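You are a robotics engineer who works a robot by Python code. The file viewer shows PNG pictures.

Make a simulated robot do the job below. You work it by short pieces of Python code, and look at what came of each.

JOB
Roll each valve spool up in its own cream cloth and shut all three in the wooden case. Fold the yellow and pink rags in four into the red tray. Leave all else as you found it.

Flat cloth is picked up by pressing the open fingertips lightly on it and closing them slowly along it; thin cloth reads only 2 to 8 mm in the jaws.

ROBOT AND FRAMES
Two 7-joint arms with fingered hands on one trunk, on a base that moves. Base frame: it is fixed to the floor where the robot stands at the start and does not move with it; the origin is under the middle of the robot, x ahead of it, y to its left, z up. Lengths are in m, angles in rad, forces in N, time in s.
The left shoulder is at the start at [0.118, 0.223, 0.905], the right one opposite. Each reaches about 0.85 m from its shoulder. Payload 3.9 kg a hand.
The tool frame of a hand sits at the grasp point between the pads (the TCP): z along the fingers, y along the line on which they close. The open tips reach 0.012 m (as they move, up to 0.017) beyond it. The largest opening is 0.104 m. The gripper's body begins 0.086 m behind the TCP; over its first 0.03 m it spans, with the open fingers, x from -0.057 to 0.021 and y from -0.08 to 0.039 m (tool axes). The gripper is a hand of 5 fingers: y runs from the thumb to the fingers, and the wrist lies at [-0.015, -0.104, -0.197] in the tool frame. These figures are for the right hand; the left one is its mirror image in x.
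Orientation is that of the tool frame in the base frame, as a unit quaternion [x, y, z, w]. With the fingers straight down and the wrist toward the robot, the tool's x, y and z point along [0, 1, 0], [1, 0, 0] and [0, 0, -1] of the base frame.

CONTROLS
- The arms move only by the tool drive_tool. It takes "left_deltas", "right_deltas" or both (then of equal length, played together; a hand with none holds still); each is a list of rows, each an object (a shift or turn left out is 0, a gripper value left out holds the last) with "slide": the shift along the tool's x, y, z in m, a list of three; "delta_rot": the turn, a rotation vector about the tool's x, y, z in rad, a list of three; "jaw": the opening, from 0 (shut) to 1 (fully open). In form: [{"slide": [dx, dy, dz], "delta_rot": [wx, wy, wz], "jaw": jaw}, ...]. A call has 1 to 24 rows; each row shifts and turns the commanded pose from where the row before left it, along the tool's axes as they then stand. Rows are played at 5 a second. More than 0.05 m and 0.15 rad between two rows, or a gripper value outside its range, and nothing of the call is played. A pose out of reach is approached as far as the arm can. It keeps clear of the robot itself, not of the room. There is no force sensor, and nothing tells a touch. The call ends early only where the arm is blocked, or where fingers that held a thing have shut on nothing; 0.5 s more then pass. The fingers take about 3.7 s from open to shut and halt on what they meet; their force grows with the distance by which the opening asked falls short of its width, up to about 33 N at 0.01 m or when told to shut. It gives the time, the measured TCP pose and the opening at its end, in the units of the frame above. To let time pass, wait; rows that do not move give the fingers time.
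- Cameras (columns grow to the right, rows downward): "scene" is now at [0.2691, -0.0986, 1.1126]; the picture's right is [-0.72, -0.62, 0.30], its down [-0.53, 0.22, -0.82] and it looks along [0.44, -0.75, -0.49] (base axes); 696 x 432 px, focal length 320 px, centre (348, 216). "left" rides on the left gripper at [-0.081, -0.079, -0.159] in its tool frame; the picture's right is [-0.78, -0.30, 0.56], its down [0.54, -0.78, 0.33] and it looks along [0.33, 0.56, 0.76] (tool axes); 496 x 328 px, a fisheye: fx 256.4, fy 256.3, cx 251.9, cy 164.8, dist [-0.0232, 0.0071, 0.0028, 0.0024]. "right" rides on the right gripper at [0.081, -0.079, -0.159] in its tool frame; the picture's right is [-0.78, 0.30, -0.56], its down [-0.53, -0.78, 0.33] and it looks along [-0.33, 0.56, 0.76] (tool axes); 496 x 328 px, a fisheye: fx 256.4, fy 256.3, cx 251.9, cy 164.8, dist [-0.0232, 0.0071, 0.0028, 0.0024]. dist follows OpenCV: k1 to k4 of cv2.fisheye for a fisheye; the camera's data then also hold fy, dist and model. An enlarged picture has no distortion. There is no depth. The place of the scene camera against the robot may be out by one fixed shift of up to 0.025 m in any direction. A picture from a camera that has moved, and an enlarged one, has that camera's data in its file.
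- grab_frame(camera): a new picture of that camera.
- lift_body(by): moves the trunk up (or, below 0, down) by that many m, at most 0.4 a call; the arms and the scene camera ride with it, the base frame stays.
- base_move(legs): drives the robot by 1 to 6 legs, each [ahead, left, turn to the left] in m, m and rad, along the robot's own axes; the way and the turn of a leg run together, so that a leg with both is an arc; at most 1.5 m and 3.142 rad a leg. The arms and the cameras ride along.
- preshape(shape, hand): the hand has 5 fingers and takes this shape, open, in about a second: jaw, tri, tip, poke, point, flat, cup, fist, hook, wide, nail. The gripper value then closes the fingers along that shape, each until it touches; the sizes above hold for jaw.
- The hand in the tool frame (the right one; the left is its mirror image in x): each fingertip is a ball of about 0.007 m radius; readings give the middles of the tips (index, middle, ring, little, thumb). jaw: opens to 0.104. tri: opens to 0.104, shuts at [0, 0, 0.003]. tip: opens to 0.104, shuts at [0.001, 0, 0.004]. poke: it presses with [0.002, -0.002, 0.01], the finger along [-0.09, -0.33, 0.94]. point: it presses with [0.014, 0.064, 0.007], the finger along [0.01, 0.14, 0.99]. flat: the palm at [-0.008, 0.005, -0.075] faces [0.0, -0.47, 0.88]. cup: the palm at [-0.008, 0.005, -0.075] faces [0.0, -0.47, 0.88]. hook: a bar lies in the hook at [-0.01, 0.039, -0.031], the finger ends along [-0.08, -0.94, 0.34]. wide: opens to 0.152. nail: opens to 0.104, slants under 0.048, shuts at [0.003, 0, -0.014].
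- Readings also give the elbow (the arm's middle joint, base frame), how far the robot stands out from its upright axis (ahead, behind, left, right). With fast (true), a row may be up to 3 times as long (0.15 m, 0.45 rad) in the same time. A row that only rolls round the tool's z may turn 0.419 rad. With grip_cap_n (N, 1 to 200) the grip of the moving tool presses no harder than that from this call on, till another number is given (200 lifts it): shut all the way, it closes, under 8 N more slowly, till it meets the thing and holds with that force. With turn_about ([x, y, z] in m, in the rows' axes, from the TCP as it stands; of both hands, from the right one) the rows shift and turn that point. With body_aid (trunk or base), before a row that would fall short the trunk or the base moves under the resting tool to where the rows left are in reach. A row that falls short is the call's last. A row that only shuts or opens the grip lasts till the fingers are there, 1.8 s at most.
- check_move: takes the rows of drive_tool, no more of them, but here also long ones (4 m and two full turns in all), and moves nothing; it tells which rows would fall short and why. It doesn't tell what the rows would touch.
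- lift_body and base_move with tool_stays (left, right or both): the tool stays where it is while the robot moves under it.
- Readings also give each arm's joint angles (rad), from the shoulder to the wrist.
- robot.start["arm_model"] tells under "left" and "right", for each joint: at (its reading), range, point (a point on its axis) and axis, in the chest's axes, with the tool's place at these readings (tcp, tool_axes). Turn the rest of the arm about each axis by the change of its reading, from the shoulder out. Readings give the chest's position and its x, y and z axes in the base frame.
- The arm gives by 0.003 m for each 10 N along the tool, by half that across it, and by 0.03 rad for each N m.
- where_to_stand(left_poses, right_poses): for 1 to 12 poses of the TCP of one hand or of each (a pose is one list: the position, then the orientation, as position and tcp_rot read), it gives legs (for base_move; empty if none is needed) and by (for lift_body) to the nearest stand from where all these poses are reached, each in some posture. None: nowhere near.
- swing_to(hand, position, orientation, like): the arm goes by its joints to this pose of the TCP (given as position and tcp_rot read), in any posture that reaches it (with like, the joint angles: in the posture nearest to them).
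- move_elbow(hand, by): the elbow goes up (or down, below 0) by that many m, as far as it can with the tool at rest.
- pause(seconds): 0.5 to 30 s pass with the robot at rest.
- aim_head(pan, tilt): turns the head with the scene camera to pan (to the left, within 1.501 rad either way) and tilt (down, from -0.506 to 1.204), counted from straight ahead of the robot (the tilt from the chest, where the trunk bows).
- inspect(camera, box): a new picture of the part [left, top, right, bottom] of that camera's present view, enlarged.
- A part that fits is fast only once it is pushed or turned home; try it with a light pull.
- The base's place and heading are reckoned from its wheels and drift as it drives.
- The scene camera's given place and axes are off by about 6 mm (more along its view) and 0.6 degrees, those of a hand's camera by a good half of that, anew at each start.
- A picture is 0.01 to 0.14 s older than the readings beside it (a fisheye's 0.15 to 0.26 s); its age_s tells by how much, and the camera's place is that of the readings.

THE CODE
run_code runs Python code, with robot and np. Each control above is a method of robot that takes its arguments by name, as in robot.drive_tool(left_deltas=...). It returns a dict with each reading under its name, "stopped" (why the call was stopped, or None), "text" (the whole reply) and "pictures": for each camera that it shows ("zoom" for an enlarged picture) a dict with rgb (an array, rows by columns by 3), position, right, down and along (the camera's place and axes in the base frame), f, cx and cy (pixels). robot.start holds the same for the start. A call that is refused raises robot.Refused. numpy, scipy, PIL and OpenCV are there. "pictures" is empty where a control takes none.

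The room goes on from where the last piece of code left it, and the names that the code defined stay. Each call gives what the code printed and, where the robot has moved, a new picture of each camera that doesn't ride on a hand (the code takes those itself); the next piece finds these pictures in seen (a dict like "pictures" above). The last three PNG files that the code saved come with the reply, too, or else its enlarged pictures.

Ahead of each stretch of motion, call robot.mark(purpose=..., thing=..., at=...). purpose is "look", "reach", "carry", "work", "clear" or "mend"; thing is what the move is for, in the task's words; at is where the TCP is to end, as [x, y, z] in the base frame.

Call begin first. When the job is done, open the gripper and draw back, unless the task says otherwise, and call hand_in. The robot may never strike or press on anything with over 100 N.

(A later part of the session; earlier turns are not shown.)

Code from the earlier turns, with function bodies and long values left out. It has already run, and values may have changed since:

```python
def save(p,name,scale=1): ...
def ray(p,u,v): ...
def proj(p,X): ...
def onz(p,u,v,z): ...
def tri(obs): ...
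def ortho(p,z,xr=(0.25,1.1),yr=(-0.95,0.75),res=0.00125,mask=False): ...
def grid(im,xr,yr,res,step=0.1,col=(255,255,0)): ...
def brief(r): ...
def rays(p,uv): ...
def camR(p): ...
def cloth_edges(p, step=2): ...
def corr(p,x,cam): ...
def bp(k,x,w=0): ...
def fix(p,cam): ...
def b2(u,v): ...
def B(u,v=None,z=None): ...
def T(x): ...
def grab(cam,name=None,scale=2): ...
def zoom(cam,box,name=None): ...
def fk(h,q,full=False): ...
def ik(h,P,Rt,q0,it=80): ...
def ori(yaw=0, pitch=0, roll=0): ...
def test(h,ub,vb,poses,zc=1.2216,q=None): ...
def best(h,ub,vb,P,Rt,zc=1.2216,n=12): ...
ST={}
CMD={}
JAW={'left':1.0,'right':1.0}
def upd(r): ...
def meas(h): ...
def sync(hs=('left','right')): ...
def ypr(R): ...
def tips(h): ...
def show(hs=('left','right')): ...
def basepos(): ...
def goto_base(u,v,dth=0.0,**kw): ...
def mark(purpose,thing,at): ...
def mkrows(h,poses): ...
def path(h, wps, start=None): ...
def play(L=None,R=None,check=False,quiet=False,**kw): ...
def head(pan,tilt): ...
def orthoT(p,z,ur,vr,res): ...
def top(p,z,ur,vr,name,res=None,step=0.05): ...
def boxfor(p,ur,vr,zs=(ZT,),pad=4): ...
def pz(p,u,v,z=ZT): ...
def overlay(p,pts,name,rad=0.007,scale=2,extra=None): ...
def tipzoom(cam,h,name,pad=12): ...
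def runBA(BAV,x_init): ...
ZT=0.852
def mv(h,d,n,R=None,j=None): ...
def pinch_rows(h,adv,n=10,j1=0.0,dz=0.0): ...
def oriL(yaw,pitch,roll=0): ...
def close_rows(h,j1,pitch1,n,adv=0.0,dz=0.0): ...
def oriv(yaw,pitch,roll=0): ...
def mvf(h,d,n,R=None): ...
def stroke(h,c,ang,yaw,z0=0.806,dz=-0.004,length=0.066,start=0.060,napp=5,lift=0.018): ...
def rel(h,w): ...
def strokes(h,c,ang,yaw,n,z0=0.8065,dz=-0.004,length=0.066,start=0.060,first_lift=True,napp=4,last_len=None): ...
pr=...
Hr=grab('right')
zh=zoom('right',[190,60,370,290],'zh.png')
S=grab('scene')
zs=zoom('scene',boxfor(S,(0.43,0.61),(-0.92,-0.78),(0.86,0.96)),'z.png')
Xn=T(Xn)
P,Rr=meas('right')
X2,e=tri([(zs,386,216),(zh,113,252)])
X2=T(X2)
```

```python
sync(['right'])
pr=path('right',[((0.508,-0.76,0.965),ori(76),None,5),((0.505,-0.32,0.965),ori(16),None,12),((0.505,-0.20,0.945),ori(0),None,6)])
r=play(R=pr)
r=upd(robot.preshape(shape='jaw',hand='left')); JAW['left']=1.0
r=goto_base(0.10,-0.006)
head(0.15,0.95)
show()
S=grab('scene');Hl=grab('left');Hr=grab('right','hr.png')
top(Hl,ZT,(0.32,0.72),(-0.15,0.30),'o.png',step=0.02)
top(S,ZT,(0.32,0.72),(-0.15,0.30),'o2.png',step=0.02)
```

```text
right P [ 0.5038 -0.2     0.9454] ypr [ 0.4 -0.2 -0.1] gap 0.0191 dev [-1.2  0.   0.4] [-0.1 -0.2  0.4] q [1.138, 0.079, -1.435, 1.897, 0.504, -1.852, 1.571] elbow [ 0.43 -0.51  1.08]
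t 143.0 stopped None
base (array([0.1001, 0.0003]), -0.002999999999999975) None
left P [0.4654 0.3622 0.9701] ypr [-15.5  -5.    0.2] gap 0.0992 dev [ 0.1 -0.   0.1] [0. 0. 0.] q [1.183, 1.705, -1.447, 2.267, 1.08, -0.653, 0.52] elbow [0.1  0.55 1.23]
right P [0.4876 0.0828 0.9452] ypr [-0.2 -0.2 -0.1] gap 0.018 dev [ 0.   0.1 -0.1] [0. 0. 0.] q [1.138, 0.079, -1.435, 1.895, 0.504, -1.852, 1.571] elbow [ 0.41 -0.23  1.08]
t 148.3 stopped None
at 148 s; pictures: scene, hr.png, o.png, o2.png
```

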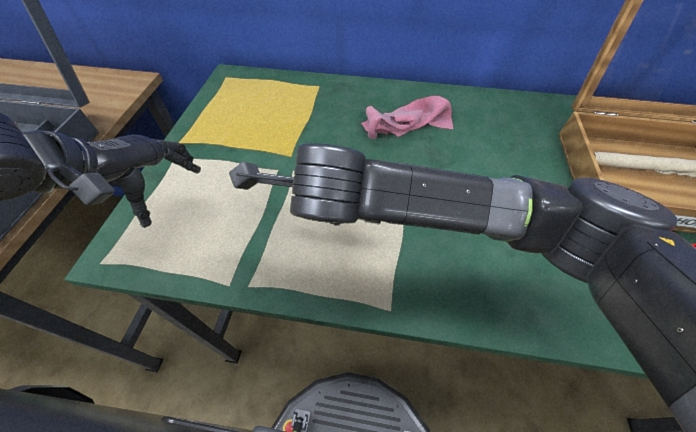

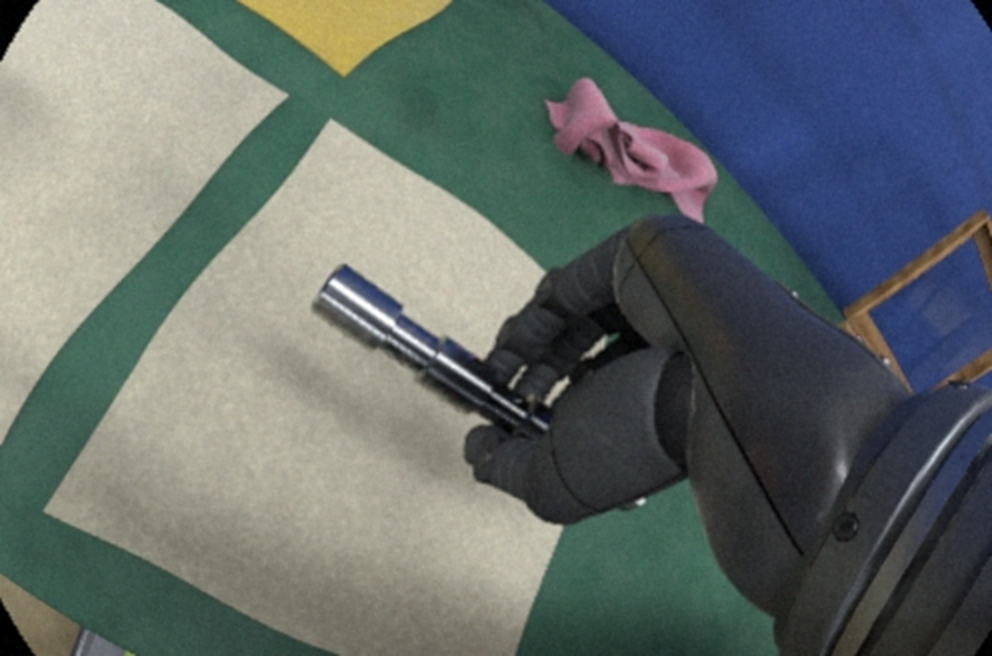

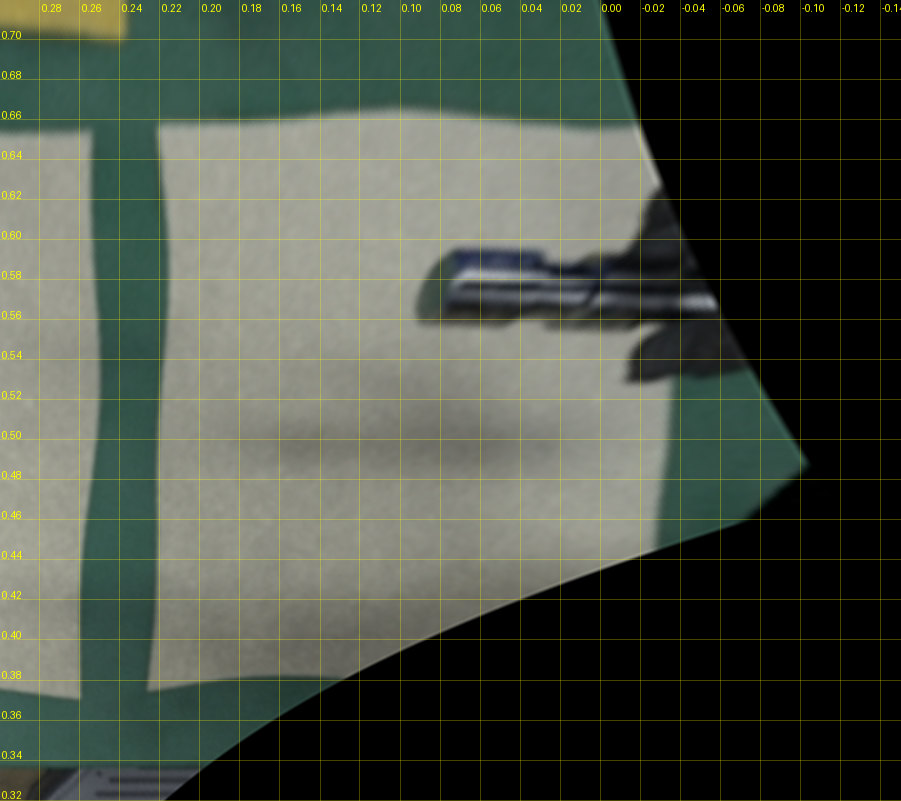

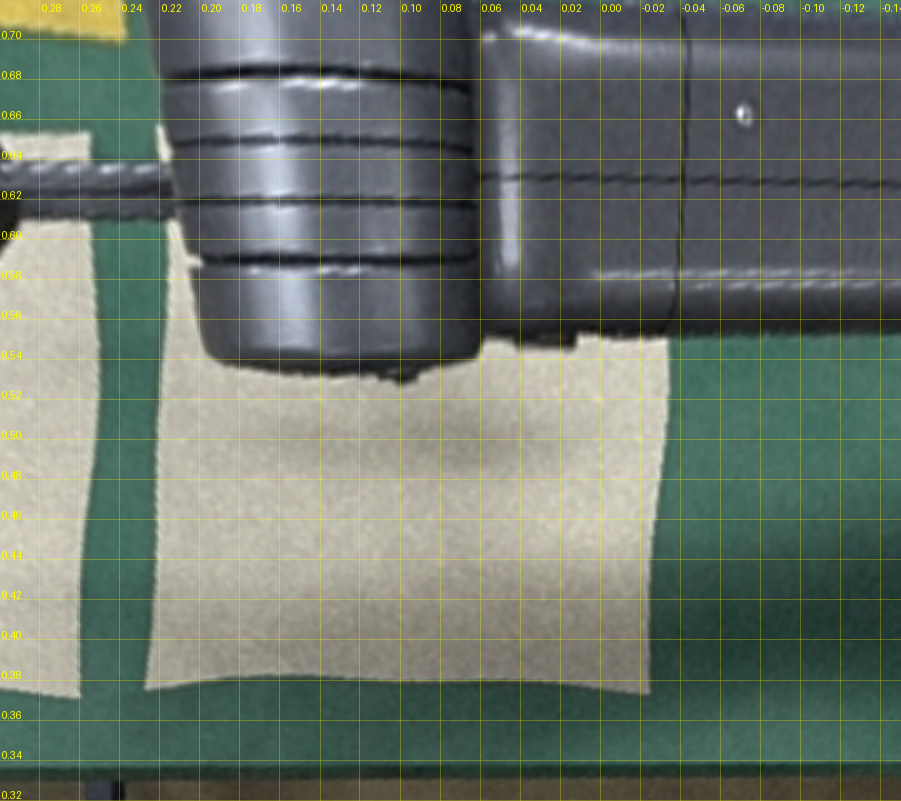

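```python
def lay_spool(vc,ue=0.379,yaw=2):
    mark('carry','valve spool onto its cream cloth',(ue+0.11,vc,0.865))
    pr=path('right',[((ue+0.11,vc,0.885),ori(yaw),None,6),((ue+0.11,vc,0.8645),ori(yaw),None,4),((ue+0.11,vc,0.8645),ori(yaw),0.17,1),((ue+0.11,vc,0.8645),ori(0),0.3,4)])
    pl=path('left',[((ue+0.065,vc+0.21,0.95),ori(-18,-3),0.44,15)])
    return play(L=pl,R=pr)
r=lay_spool(0.096)
Hr=grab('right','hr.png')
top(Hr,ZT+0.009,(0.36,0.68),(-0.06,0.26),'o.png',step=0.02)
```

```text
left P [0.444  0.3059 0.95  ] ypr [-17.7  -3.    0. ] gap 0.0458 dev [ 0.  -0.1  0. ] [ 0.  -0.   0.3] q [1.143, 1.611, -1.478, 2.391, 0.85, -0.752, 0.759] elbow [0.12 0.55 1.22]
right P [0.4886 0.0965 0.864 ] ypr [0.  0.1 0.2] gap 0.0316 dev [-0.4  0.5 -0.5] [0.2 0.1 0. ] q [1.026, 0.063, -1.553, 1.754, 0.374, -1.682, 1.599] elbow [ 0.39 -0.22  1.05]
t 151.9 stopped None
at 152 s; pictures: scene, hr.png, o.png
```

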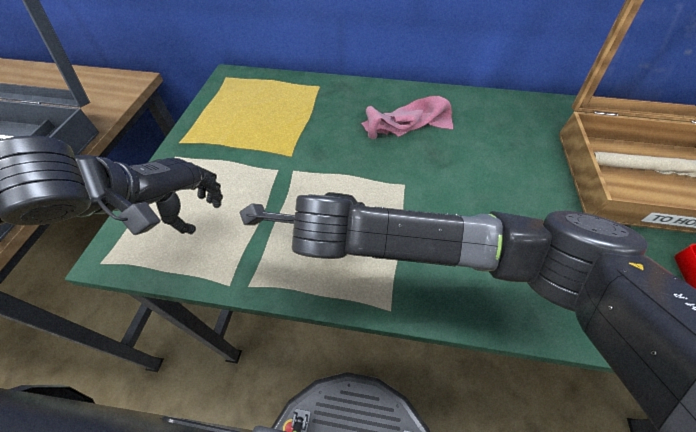

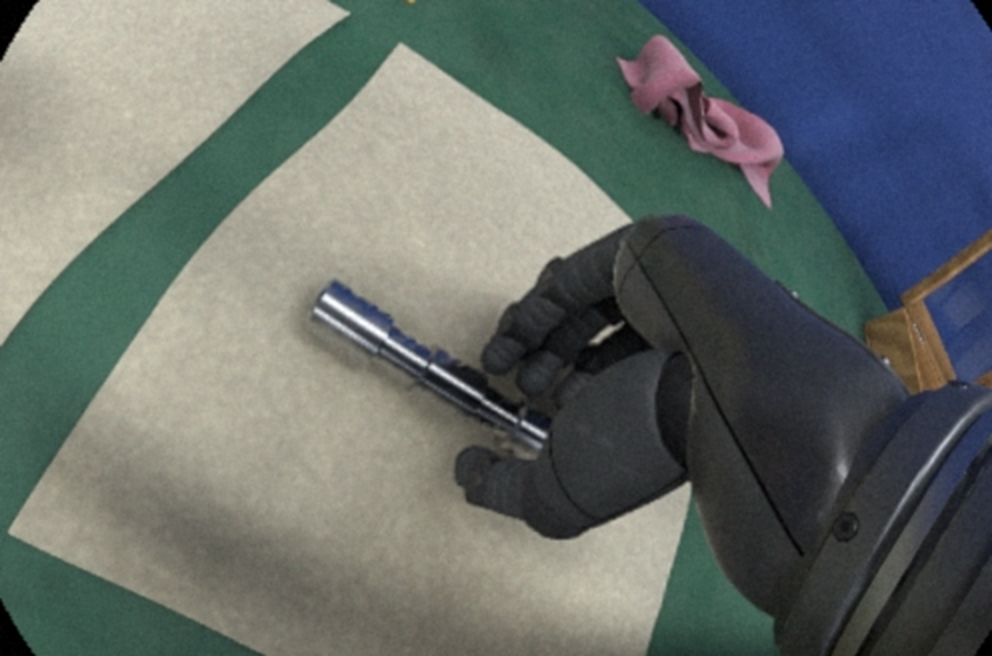

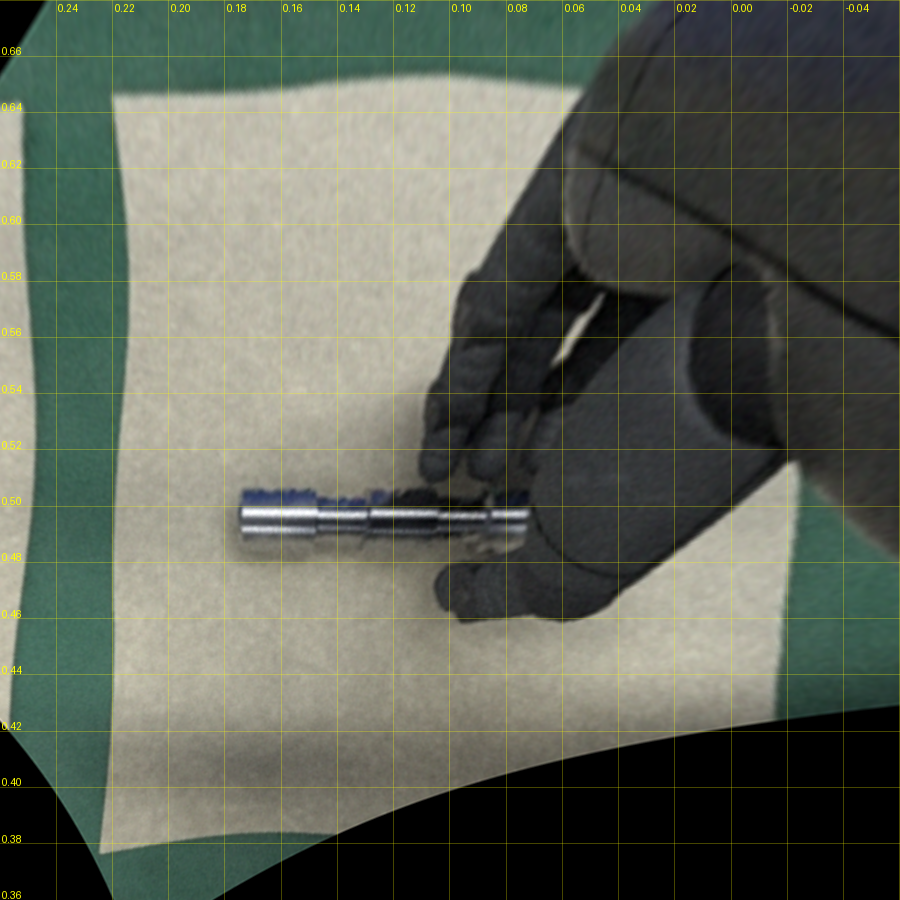

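```python
def pinch_edge(vc,ue=0.379):
    sync(); mark('reach','near edge of the cream cloth',(ue+0.037,vc-0.089,0.8585))
    P=CMD['right'][0]
    pr=path('right',[(P+[-0.001,-0.002,0.03],ori(0),0.44,4),((ue+0.048,vc-0.08,0.895),ori(20,-2),0.44,7),((ue+0.037,vc-0.089,0.868),ori(22,-2),0.44,4),((ue+0.037,vc-0.089,0.8583),ori(22,-2),0.44,3)])
    pl=path('left',[((ue+0.063,vc+0.195,0.94),ori(-19,-3),0.44,4),((ue+0.05,vc+0.11,0.893),ori(-22,-2),0.44,7),((ue+0.041,vc+0.089,0.868),ori(-22,-2),0.44,4),((ue+0.041,vc+0.089,0.8583),ori(-22,-2),0.44,3)])
    r=play(L=pl,R=pr,check=True)
    if 'every row' not in r['text']: return
    play(L=pl,R=pr)
    mark('work','near edge of the cream cloth',(ue+0.155,vc-0.095,0.868))
    L=close_rows('left',0.0,-5,13,dz=-0.0007);R_=close_rows('right',0.0,-5,13,dz=-0.0007)
    play(L=L+L[-1:]*2,R=R_+R_[-1:]*2,grip_cap_n=20)
    play(L=mv('left',(0.008,0,0.032),4),R=mv('right',(0.008,0,0.032),4))
pinch_edge(0.096)
Hr=grab('right','hr.png');Hl=grab('left','hl.png')
```

```text
left rows 18 max step 0.017 rot 0.011
right rows 18 max step 0.020 rot 0.071
every row is in reach
left fingertips at the last pose, as now bent (base frame): [[0.417, 0.229, 0.855], [0.422, 0.245, 0.855], [0.426, 0.261, 0.859], [0.431, 0.275, 0.871], [0.361, 0.25, 0.854]]
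right fingertips at the last pose, as now bent (base frame): [[0.427, 0.083, 0.856], [0.436, 0.067, 0.856], [0.445, 0.053, 0.86], [0.454, 0.041, 0.872], [0.391, 0.054, 0.856]]
left P [0.4186 0.1839 0.8623] ypr [-22.5  -1.9  -0.2] gap 0.0464 dev [-1.4 -1.1  4. ] [-0.1  0.2 -0.5] q [0.929, 1.176, -1.6, 2.405, 0.288, -0.997, 1.175] elbow [0.23 0.52 1.14]
right P [0.4155 0.0073 0.863 ] ypr [21.8 -1.8 -0.4] gap 0.0455 dev [-0.5  0.3  4.7] [-0.4  0.  -0.2] q [1.019, 0.442, -1.688, 2.225, 0.279, -1.51, 1.428] elbow [ 0.37 -0.35  1.06]
t 156.0 stopped None
left P [0.4197 0.1845 0.8604] ypr [-22.4  -5.2   0. ] gap 0.0038 dev [-0.3 -0.5  2.8] [-0.1 -0.2 -0.4] q [0.881, 1.196, -1.599, 2.41, 0.169, -0.962, 1.227] elbow [0.22 0.52 1.13]
right P [0.4152 0.007  0.8604] ypr [21.9 -5.1 -0.1] gap 0.0081 dev [-0.8  0.   2.8] [-0.1 -0.1 -0.1] q [0.995, 0.457, -1.716, 2.243, 0.18, -1.497, 1.45] elbow [ 0.37 -0.35  1.05]
t 159.5 stopped None
left P [0.4268 0.1851 0.8889] ypr [-22.2  -4.7   0. ] gap 0.0035 dev [-1.2  0.1 -0.7] [ 0.1  0.3 -0.2] q [0.956, 1.215, -1.559, 2.457, 0.307, -1.004, 1.169] elbow [0.23 0.52 1.14]
right P [0.4236 0.0075 0.89  ] ypr [21.9 -4.9 -0.2] gap 0.0046 dev [-0.4  0.5  0.4] [-0.2  0.  -0.1] q [1.059, 0.452, -1.663, 2.283, 0.279, -1.543, 1.433] elbow [ 0.38 -0.35  1.07]
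t 160.9 stopped None
at 161 s; pictures: scene, hr.png, hl.png
```

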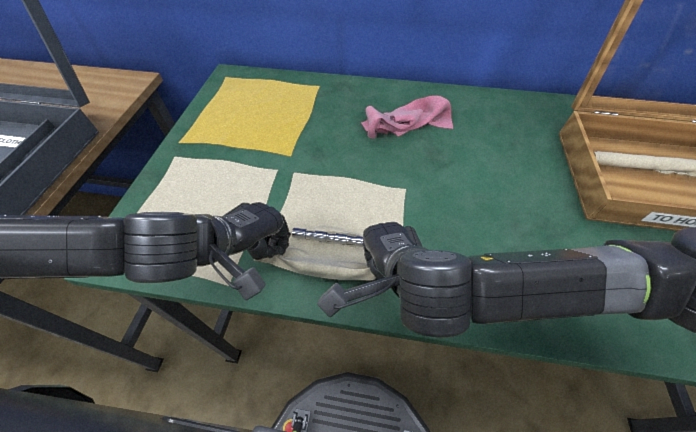

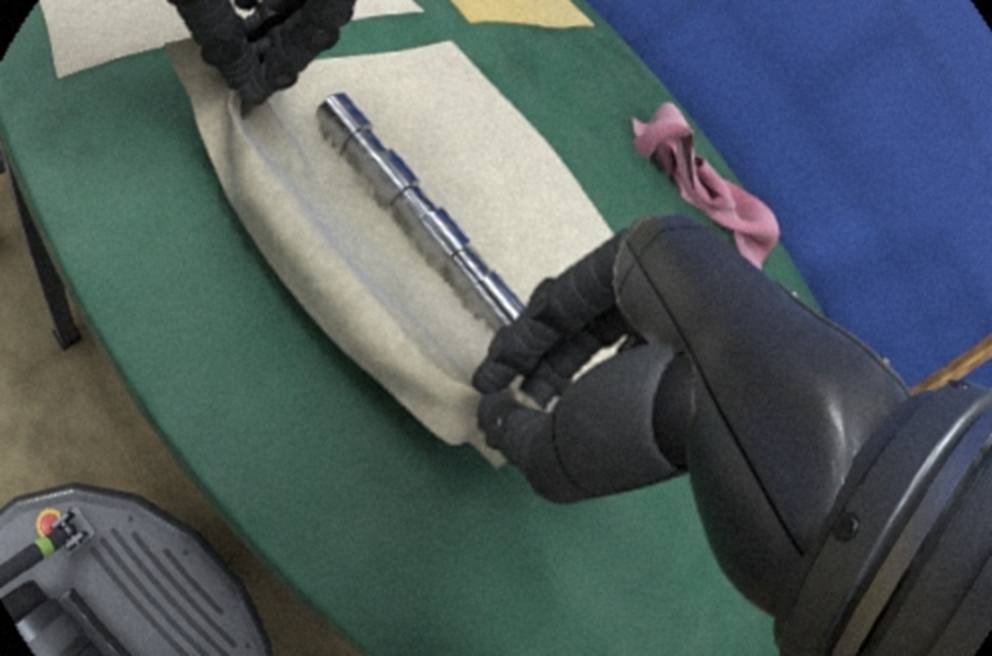

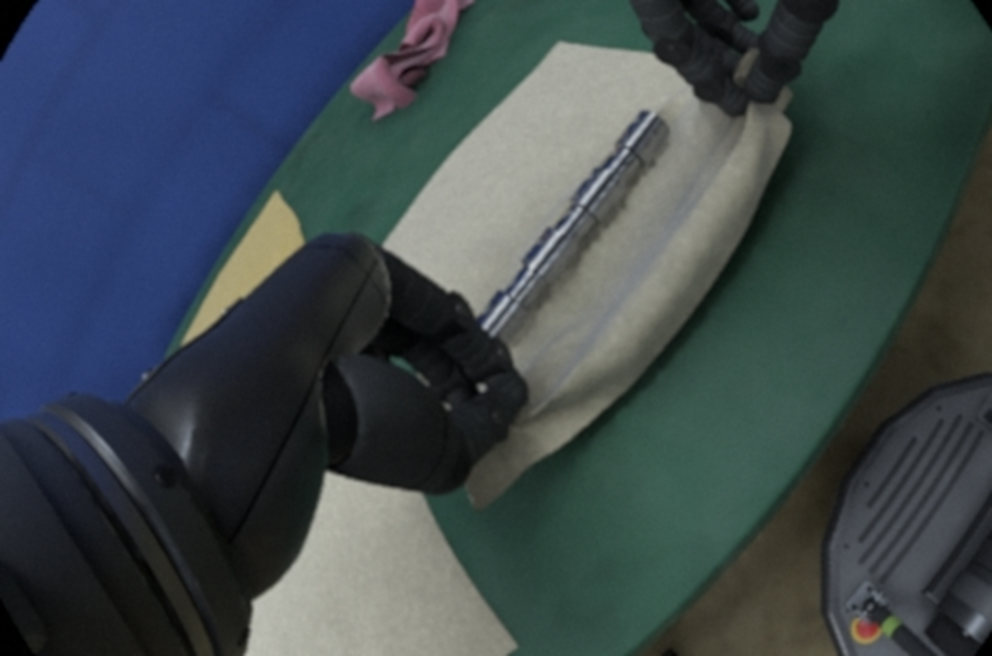

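```python
def flap(vc,du=0.0):
    a=0.095
    pl=path('left',[((0.462+du,vc+a,0.905),oriv(-22,2),0,5),((0.497+du,vc+a,0.906),oriv(-22,10),0,4),((0.524+du,vc+a,0.892),oriv(-22,18),0,4),((0.531+du,vc+a,0.868),oriv(-22,18),0,4)])
    pr=path('right',[((0.459+du,vc-a,0.904),oriv(22,2),0,5),((0.495+du,vc-a,0.905),oriv(22,10),0,4),((0.522+du,vc-a,0.891),oriv(22,18),0,4),((0.529+du,vc-a,0.868),oriv(22,18),0,4)])
    play(L=pl,R=pr)
    mark('clear','edge of the cream cloth',(0.53,vc-0.2,0.93))
    pl=path('left',[((0.533+du,vc+a,0.870),oriv(-22,18),0.25,4),((0.535+du,vc+a+0.005,0.915),oriv(-22,12),0.45,4)])
    pr=path('right',[((0.531+du,vc-a,0.870),oriv(22,18),0.25,4),((0.532+du,vc-a-0.005,0.915),oriv(22,12),0.45,4)])
    play(L=pl,R=pr)
flap(0.096)
Hr=grab('right','hr.png');Hl=grab('left')
S=grab('scene');zs=zoom('scene',boxfor(S,(0.46,0.66),(-0.05,0.24),(0.85,0.87)),'z.png')
top(zs,0.860,(0.44,0.68),(-0.06,0.26),'o.png',step=0.02)
```

```text
left P [0.5313 0.1901 0.8665] ypr [-23.1  16.6  -6.7] gap 0.0026 dev [ 0.3 -0.9 -1.5] [ 0.2 -0.1 -0.1] q [1.227, 0.923, -1.557, 1.852, 1.162, -1.019, 0.656] elbow [0.32 0.47 1.15]
right P [0.5301 0.001  0.868 ] ypr [22.9 16.6  6.7] gap 0.0017 dev [1.1 0.  0. ] [-0.2 -0.2 -0.1] q [1.169, 0.414, -1.482, 1.71, 0.96, -1.246, 0.979] elbow [ 0.4  -0.34  1.1 ]
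t 165.1 stopped None
left P [0.5347 0.195  0.9136] ypr [-22.4  11.3  -4.5] gap 0.0452 dev [-0.3 -1.  -1.4] [0.2 0.1 0. ] q [1.278, 0.993, -1.508, 1.972, 1.117, -1.058, 0.702] elbow [0.3  0.49 1.16]
right P [ 0.5331 -0.0044  0.9153] ypr [22.4 11.3  4.3] gap 0.0449 dev [ 1.1 -0.4  0.3] [-0.3  0.1 -0. ] q [1.229, 0.454, -1.447, 1.841, 0.913, -1.316, 1.037] elbow [ 0.4  -0.35  1.12]
t 167.9 stopped None
at 168 s; pictures: scene, hr.png, z.png, o.png
```

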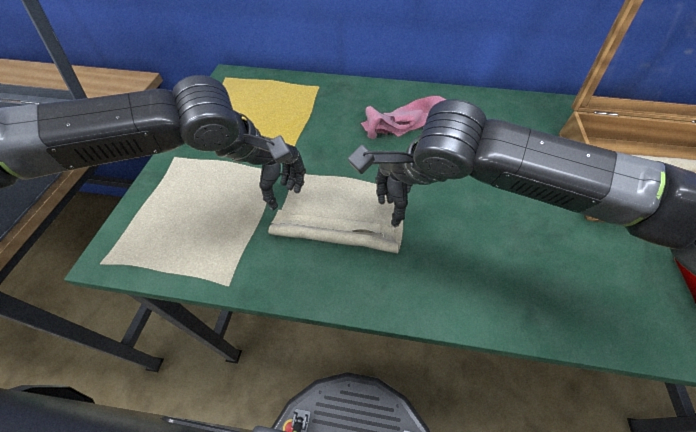

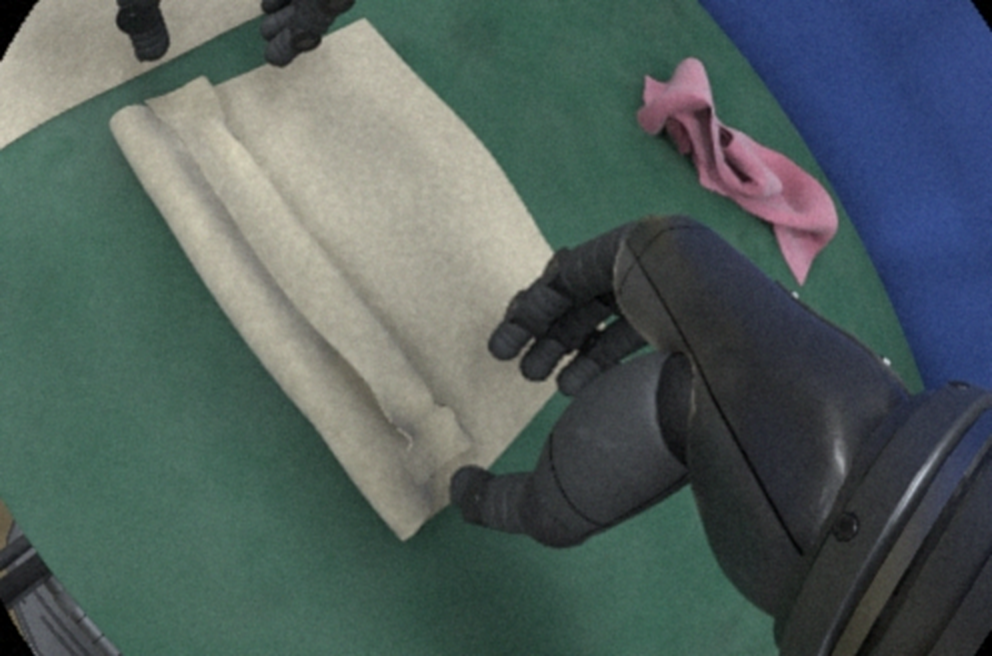

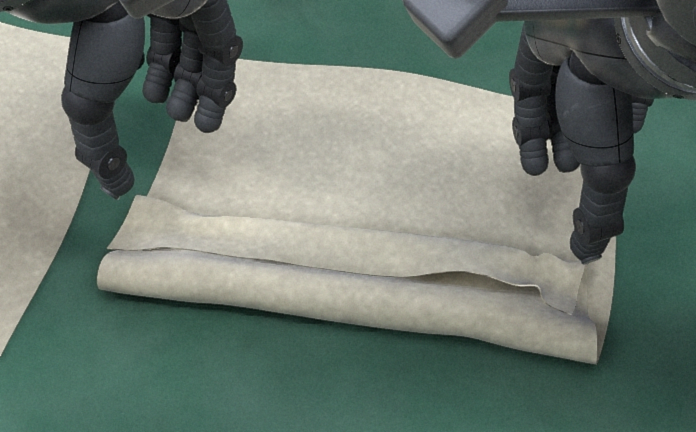

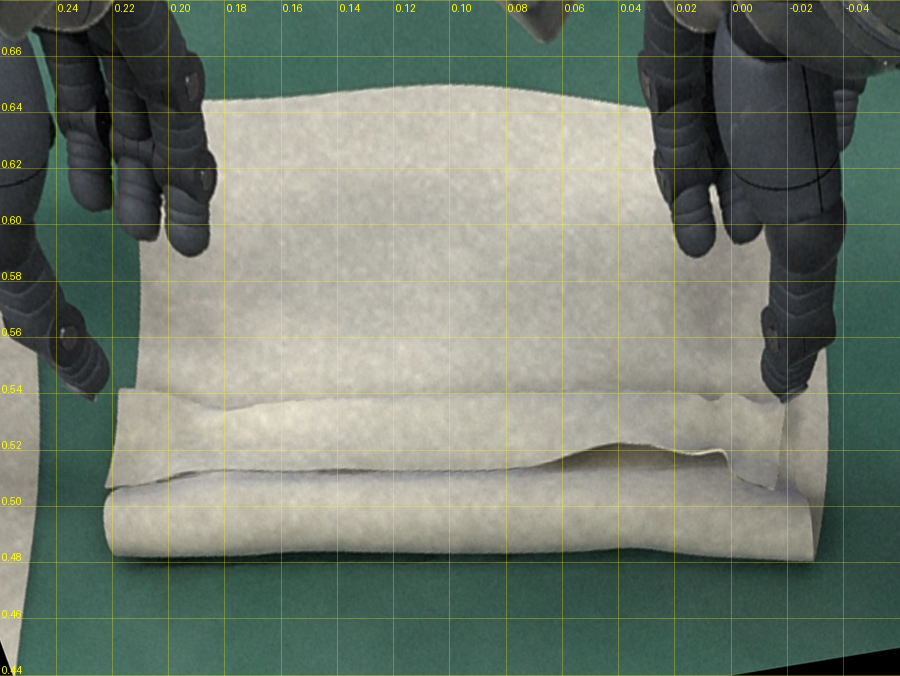

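```python
def to_roll(vc,ua):
    sync(); mark('reach','spool in its cloth, to roll it',(ua-0.06,vc,0.82))
    pr=path('right',[((0.56,vc-0.20,0.94),ori(25,-5),0.5,10)])
    pl=path('left',[((ua-0.055,vc+0.005,0.905),ori(-20,-24),0.8,10)])
    play(L=pl,R=pr)
    upd(robot.preshape(shape='flat',hand='left')); JAW['left']=1.0
    mark('work','spool in its cloth, rolling',(ua+0.10,vc,0.803))
to_roll(0.096,0.495)
pl=strokes('left',(0.495,0.096),0,-20,2,z0=0.806,first_lift=False,napp=8)
r=play(L=pl,check=True)
if 'every row' in r['text']:
    r=play(L=pl);print(tips('left')[:,2])
    Hr=grab('right','hr.png')
    S=grab('scene');zs=zoom('scene',boxfor(S,(0.48,0.68),(-0.05,0.24),(0.85,0.87)),'z.png')
    top(zs,0.858,(0.46,0.70),(-0.06,0.26),'o.png',step=0.02)
```

```text
left P [0.4399 0.1023 0.9044] ypr [-20.3 -24.1  -0. ] gap 0.0838 dev [-0.1  1.3 -0.6] [-0.1 -0.1 -0.4] q [0.766, 0.951, -1.59, 2.47, -0.309, -1.215, 1.422] elbow [0.26 0.48 1.07]
right P [ 0.5594 -0.1033  0.9397] ypr [24.9 -5.2  0.1] gap 0.0505 dev [-0.6  0.7 -0.3] [ 0.1 -0.1 -0.1] q [1.194, 0.817, -1.433, 2.073, 0.689, -1.082, 0.953] elbow [ 0.34 -0.45  1.13]
t 171.0 stopped None
left rows 31 max step 0.015 rot 0.013
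every row is in reach
left fingertips at the last pose, as now bent (base frame): [[0.583, 0.144, 0.865], [0.599, 0.162, 0.864], [0.592, 0.186, 0.86], [0.574, 0.211, 0.865], [0.53, 0.12, 0.867]]
left P [0.5344 0.0963 0.8022] ypr [-20.5 -28.1  -0. ] gap 0.096 dev [0.4 0.3 0.2] [-0.  -0.1 -0.5] q [0.738, 0.794, -1.6, 1.946, -0.518, -0.885, 1.651] elbow [0.28 0.44 1.04]
t 179.0 stopped None
[0.8696 0.8686 0.8691 0.8697 0.8704]
at 179 s; pictures: scene, hr.png, z.png, o.png
```

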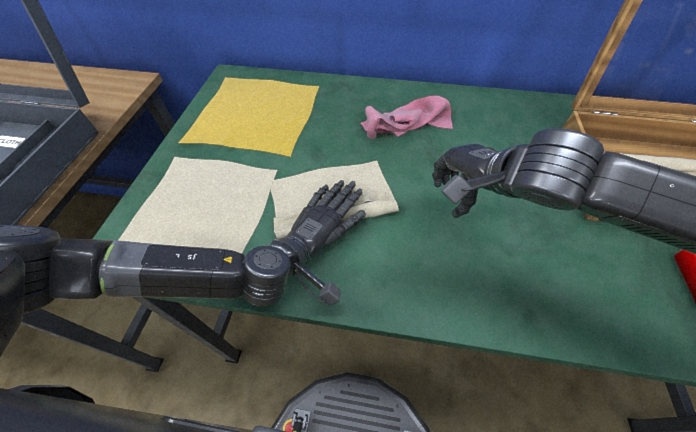

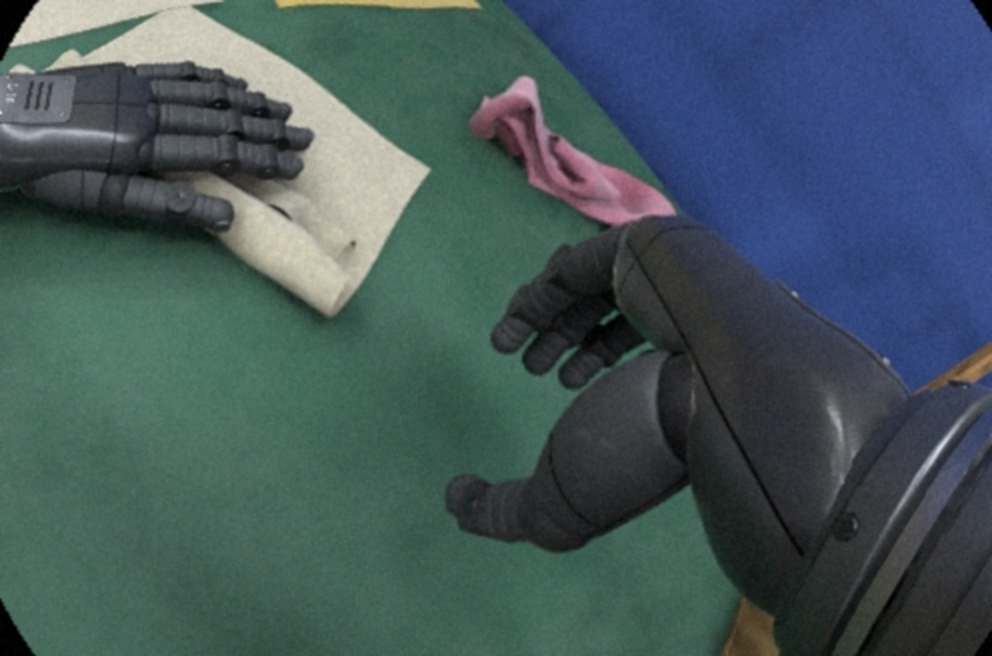

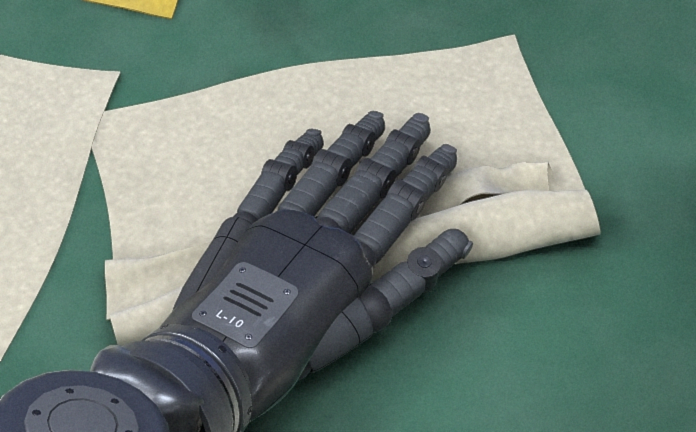

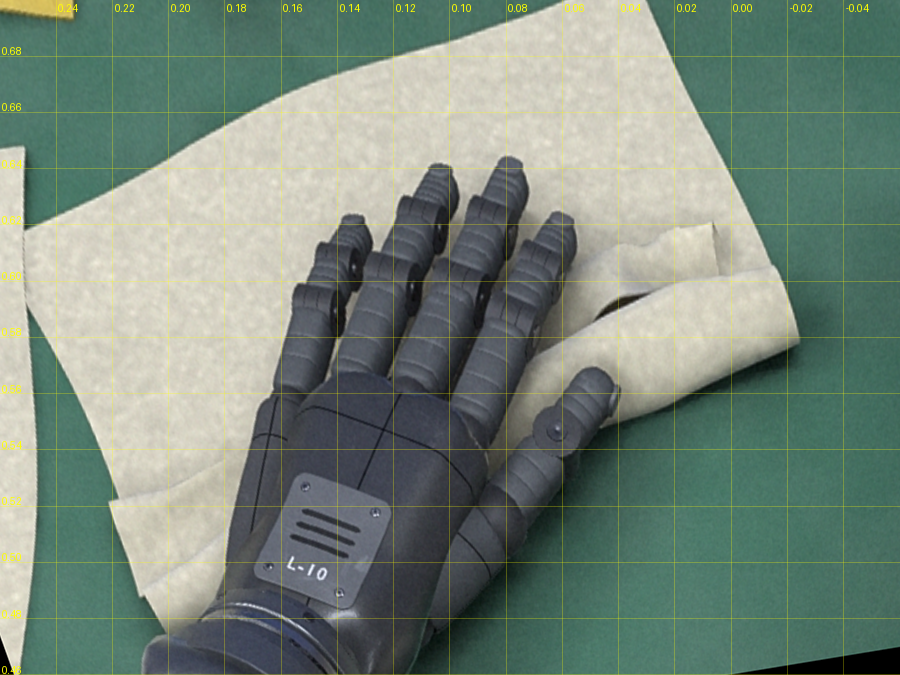

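```python
mark('mend','second spool in its cloth, rolling',(0.48,0.08,0.825))
P=CMD['left'][0]
pl=rel('left',[(P+[-0.006,0,0.024],None,None,3),((0.475,0.078,0.828),ori(2,-28),None,5)])
r=play(L=pl)
def look_roll(ur,vr):
    global S,zs,Hr,Hl
    S=grab('scene');zs=zoom('scene',boxfor(S,ur,vr,(0.85,0.87)),'z.png'); top(zs,0.860,ur,vr,'o.png',step=0.02)
look_roll((0.44,0.74),(-0.06,0.30))
Hr=grab('right');a=zoom('right',[0,0,230,170],'a.png')
```

```text
left P [0.4746 0.0784 0.8282] ypr [  1.9 -27.9  -0.1] gap 0.096 dev [-0.4  0.4  0.2] [-0.1  0.1 -0.2] q [0.579, 0.592, -1.566, 2.11, -0.564, -1.555, 1.613] elbow [0.27 0.39 0.98]
t 181.1 stopped None
at 181 s; pictures: scene, z.png, o.png, a.png
```

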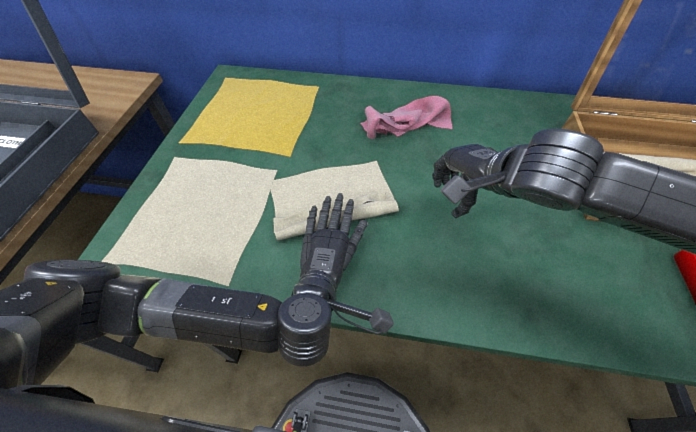

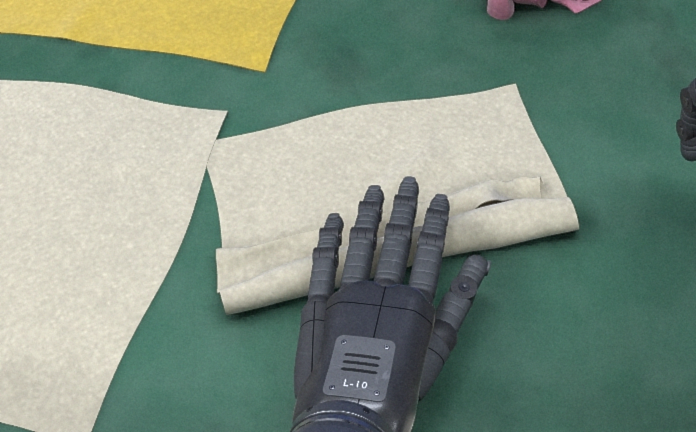

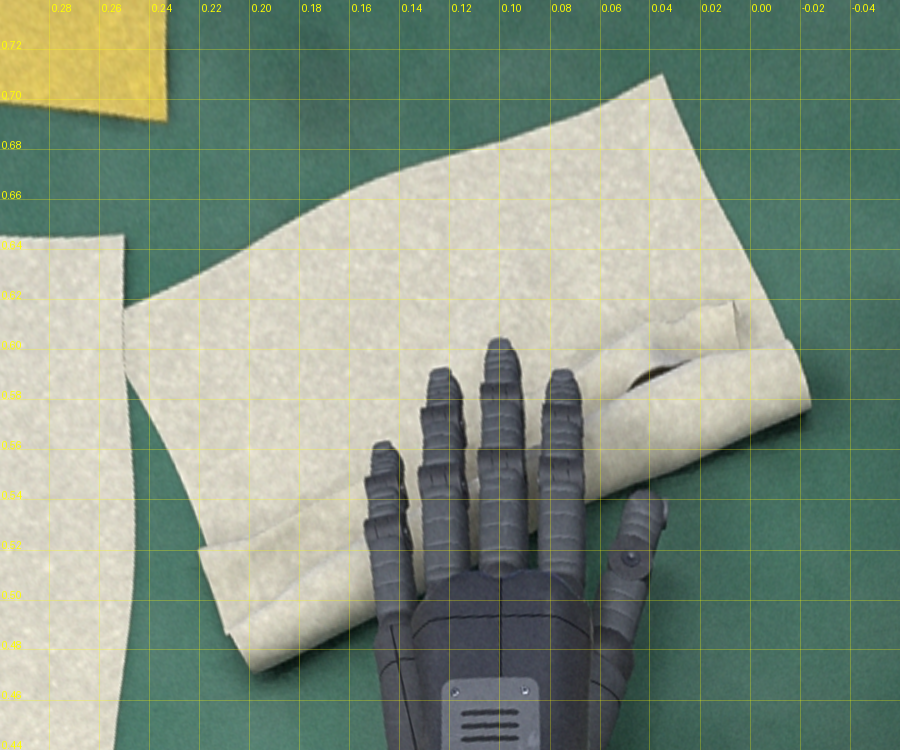

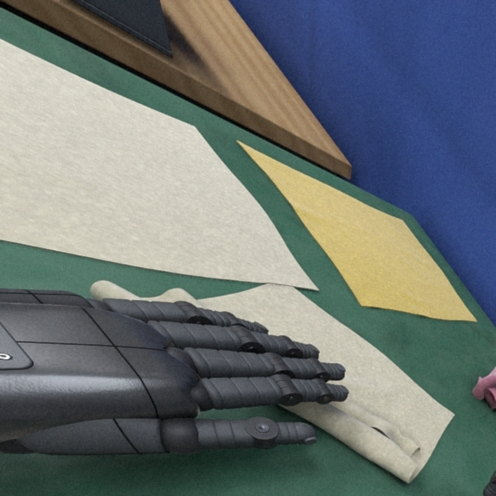

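```python
mark('work','second spool in its cloth, rolling',(0.542,0.095,0.799))
e=np.array([np.cos(np.radians(25)),np.sin(np.radians(25)),0]);c=np.array([0.537,0.092,0]);R=ori(7,-28)
p0=c-0.060*e
r=play(L=rel('left',[(p0+[0,0,0.817],R,None,2),(p0+[0,0,0.803],R,None,3)]))
r=play(L=rel('left',[(p0+0.062*e+[0,0,0.799],R,None,9)]))
print(tips('left')[:,2])
look_roll((0.44,0.74),(-0.06,0.30))
```

```text
left P [0.4831 0.0665 0.8054] ypr [  6.9 -28.7  -0.1] gap 0.0 dev [ 0.5 -0.2  2.4] [-0.  -0.7 -0.2] q [0.538, 0.489, -1.546, 1.976, -0.606, -1.599, 1.655] elbow [0.27 0.36 0.96]
t 182.6 stopped None
left P [0.5397 0.0917 0.8047] ypr [  7.1 -29.2  -0.4] gap 0.0 dev [ 0.9 -1.2  5.7] [-0.2 -1.2 -0.1] q [0.613, 0.543, -1.485, 1.89, -0.517, -1.447, 1.674] elbow [0.28 0.37 0.98]
t 185.0 stopped None
[0.874  0.8741 0.8729 0.8791 0.8738]
at 185 s; pictures: scene, z.png, o.png
```

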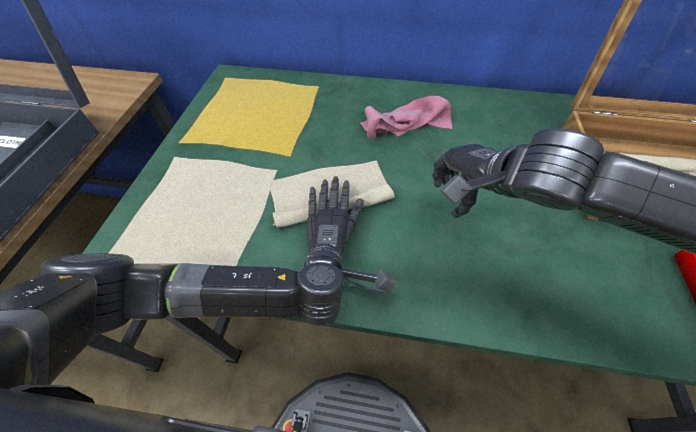

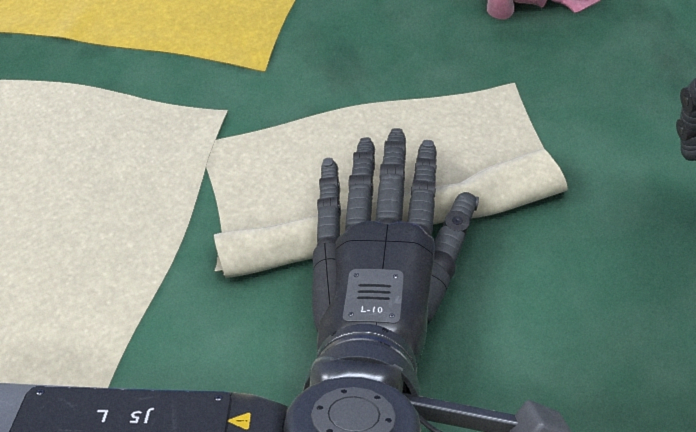

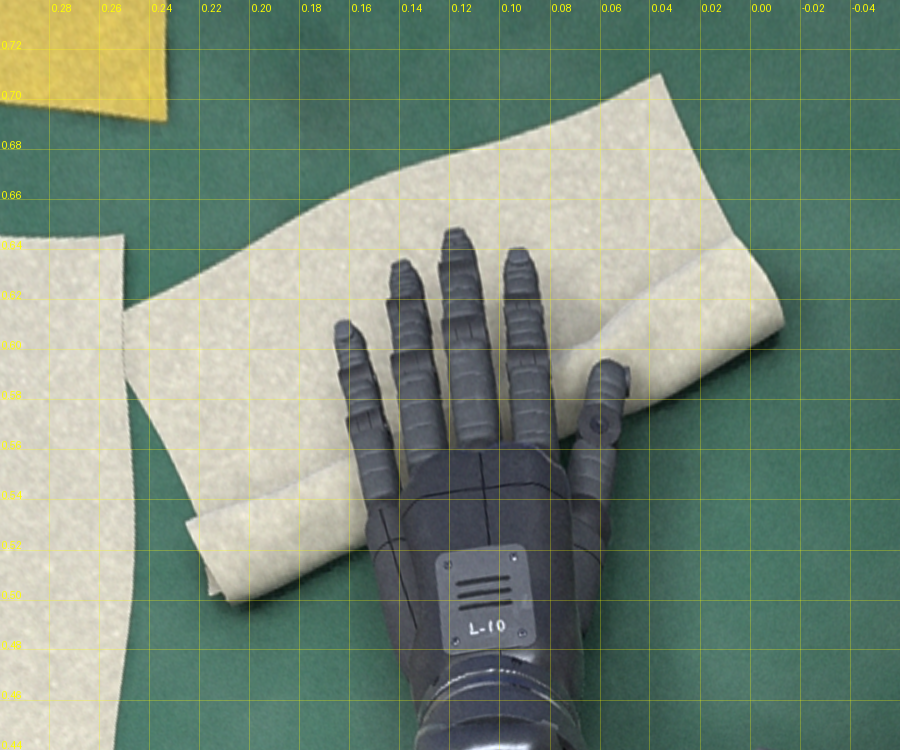

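```python
a=zoom('scene',boxfor(S,(0.57,0.65),(0.21,0.29)),'a.png')
Hr=grab('right');b=zoom('right',boxfor(Hr,(0.57,0.65),(0.21,0.29)),'b.png')
```

```text
at 185 s; pictures: a.png, b.png
```

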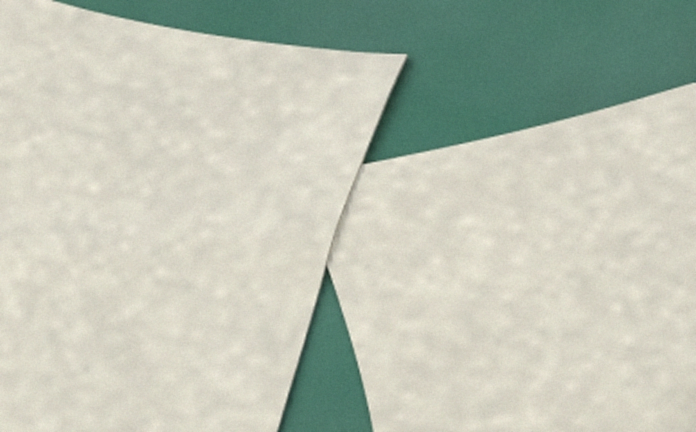

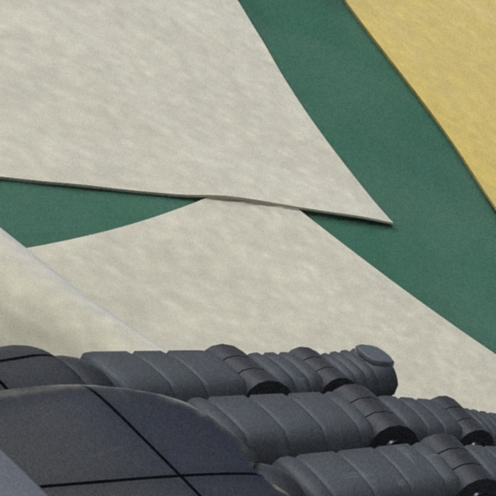

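```python
pl=strokes('left',(0.566,0.103),26,8,2,z0=0.805,dz=-0.003,length=0.062)
r=play(L=pl)
look_roll((0.50,0.76),(-0.03,0.30))
```

```text
left P [0.5958 0.1169 0.8019] ypr [  7.9 -28.3  -0.1] gap 0.0 dev [ 0.2 -0.5 -0.1] [-0.  -0.3 -0.2] q [0.689, 0.56, -1.436, 1.765, -0.412, -1.309, 1.672] elbow [0.3  0.38 1.  ]
t 191.9 stopped None
at 192 s; pictures: scene, z.png, o.png
```

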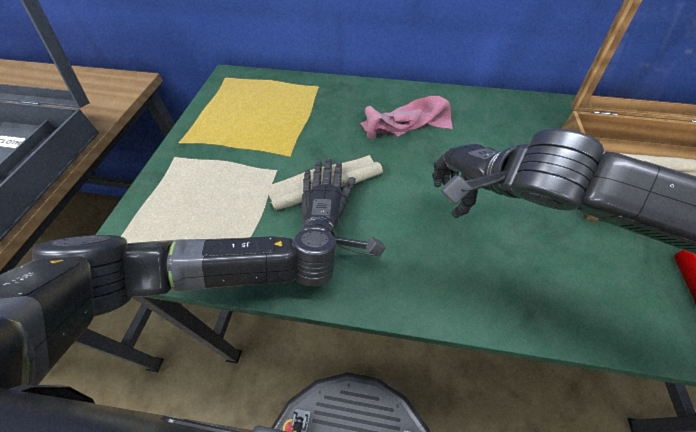

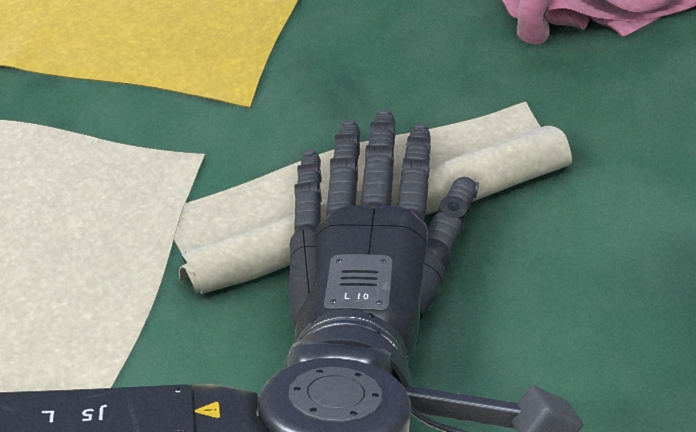

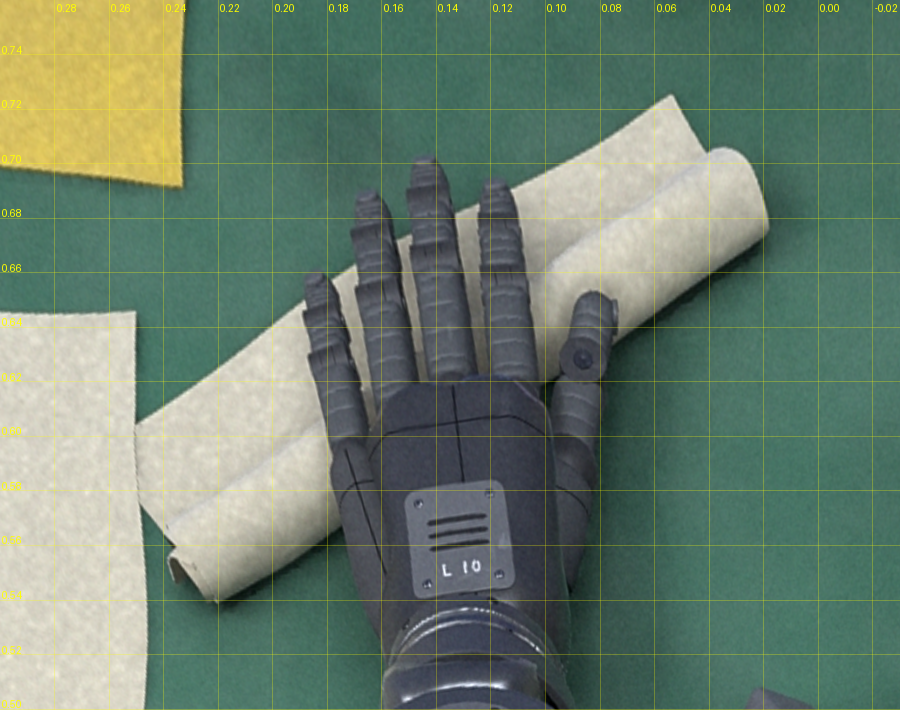

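```python
pl=strokes('left',(0.614,0.125),34,15,1,z0=0.8035,dz=-0.004,length=0.066)
r=play(L=pl)
look_roll((0.52,0.78),(-0.0,0.33))
```

```text
left P [0.62   0.1276 0.8035] ypr [ 14.8 -28.6  -0.1] gap 0.096 dev [ 1.  -0.7  4. ] [ 0.1 -0.6 -0.3] q [0.703, 0.497, -1.389, 1.67, -0.387, -1.372, 1.682] elbow [0.31 0.36 1.  ]
t 195.6 stopped None
at 196 s; pictures: scene, z.png, o.png
```

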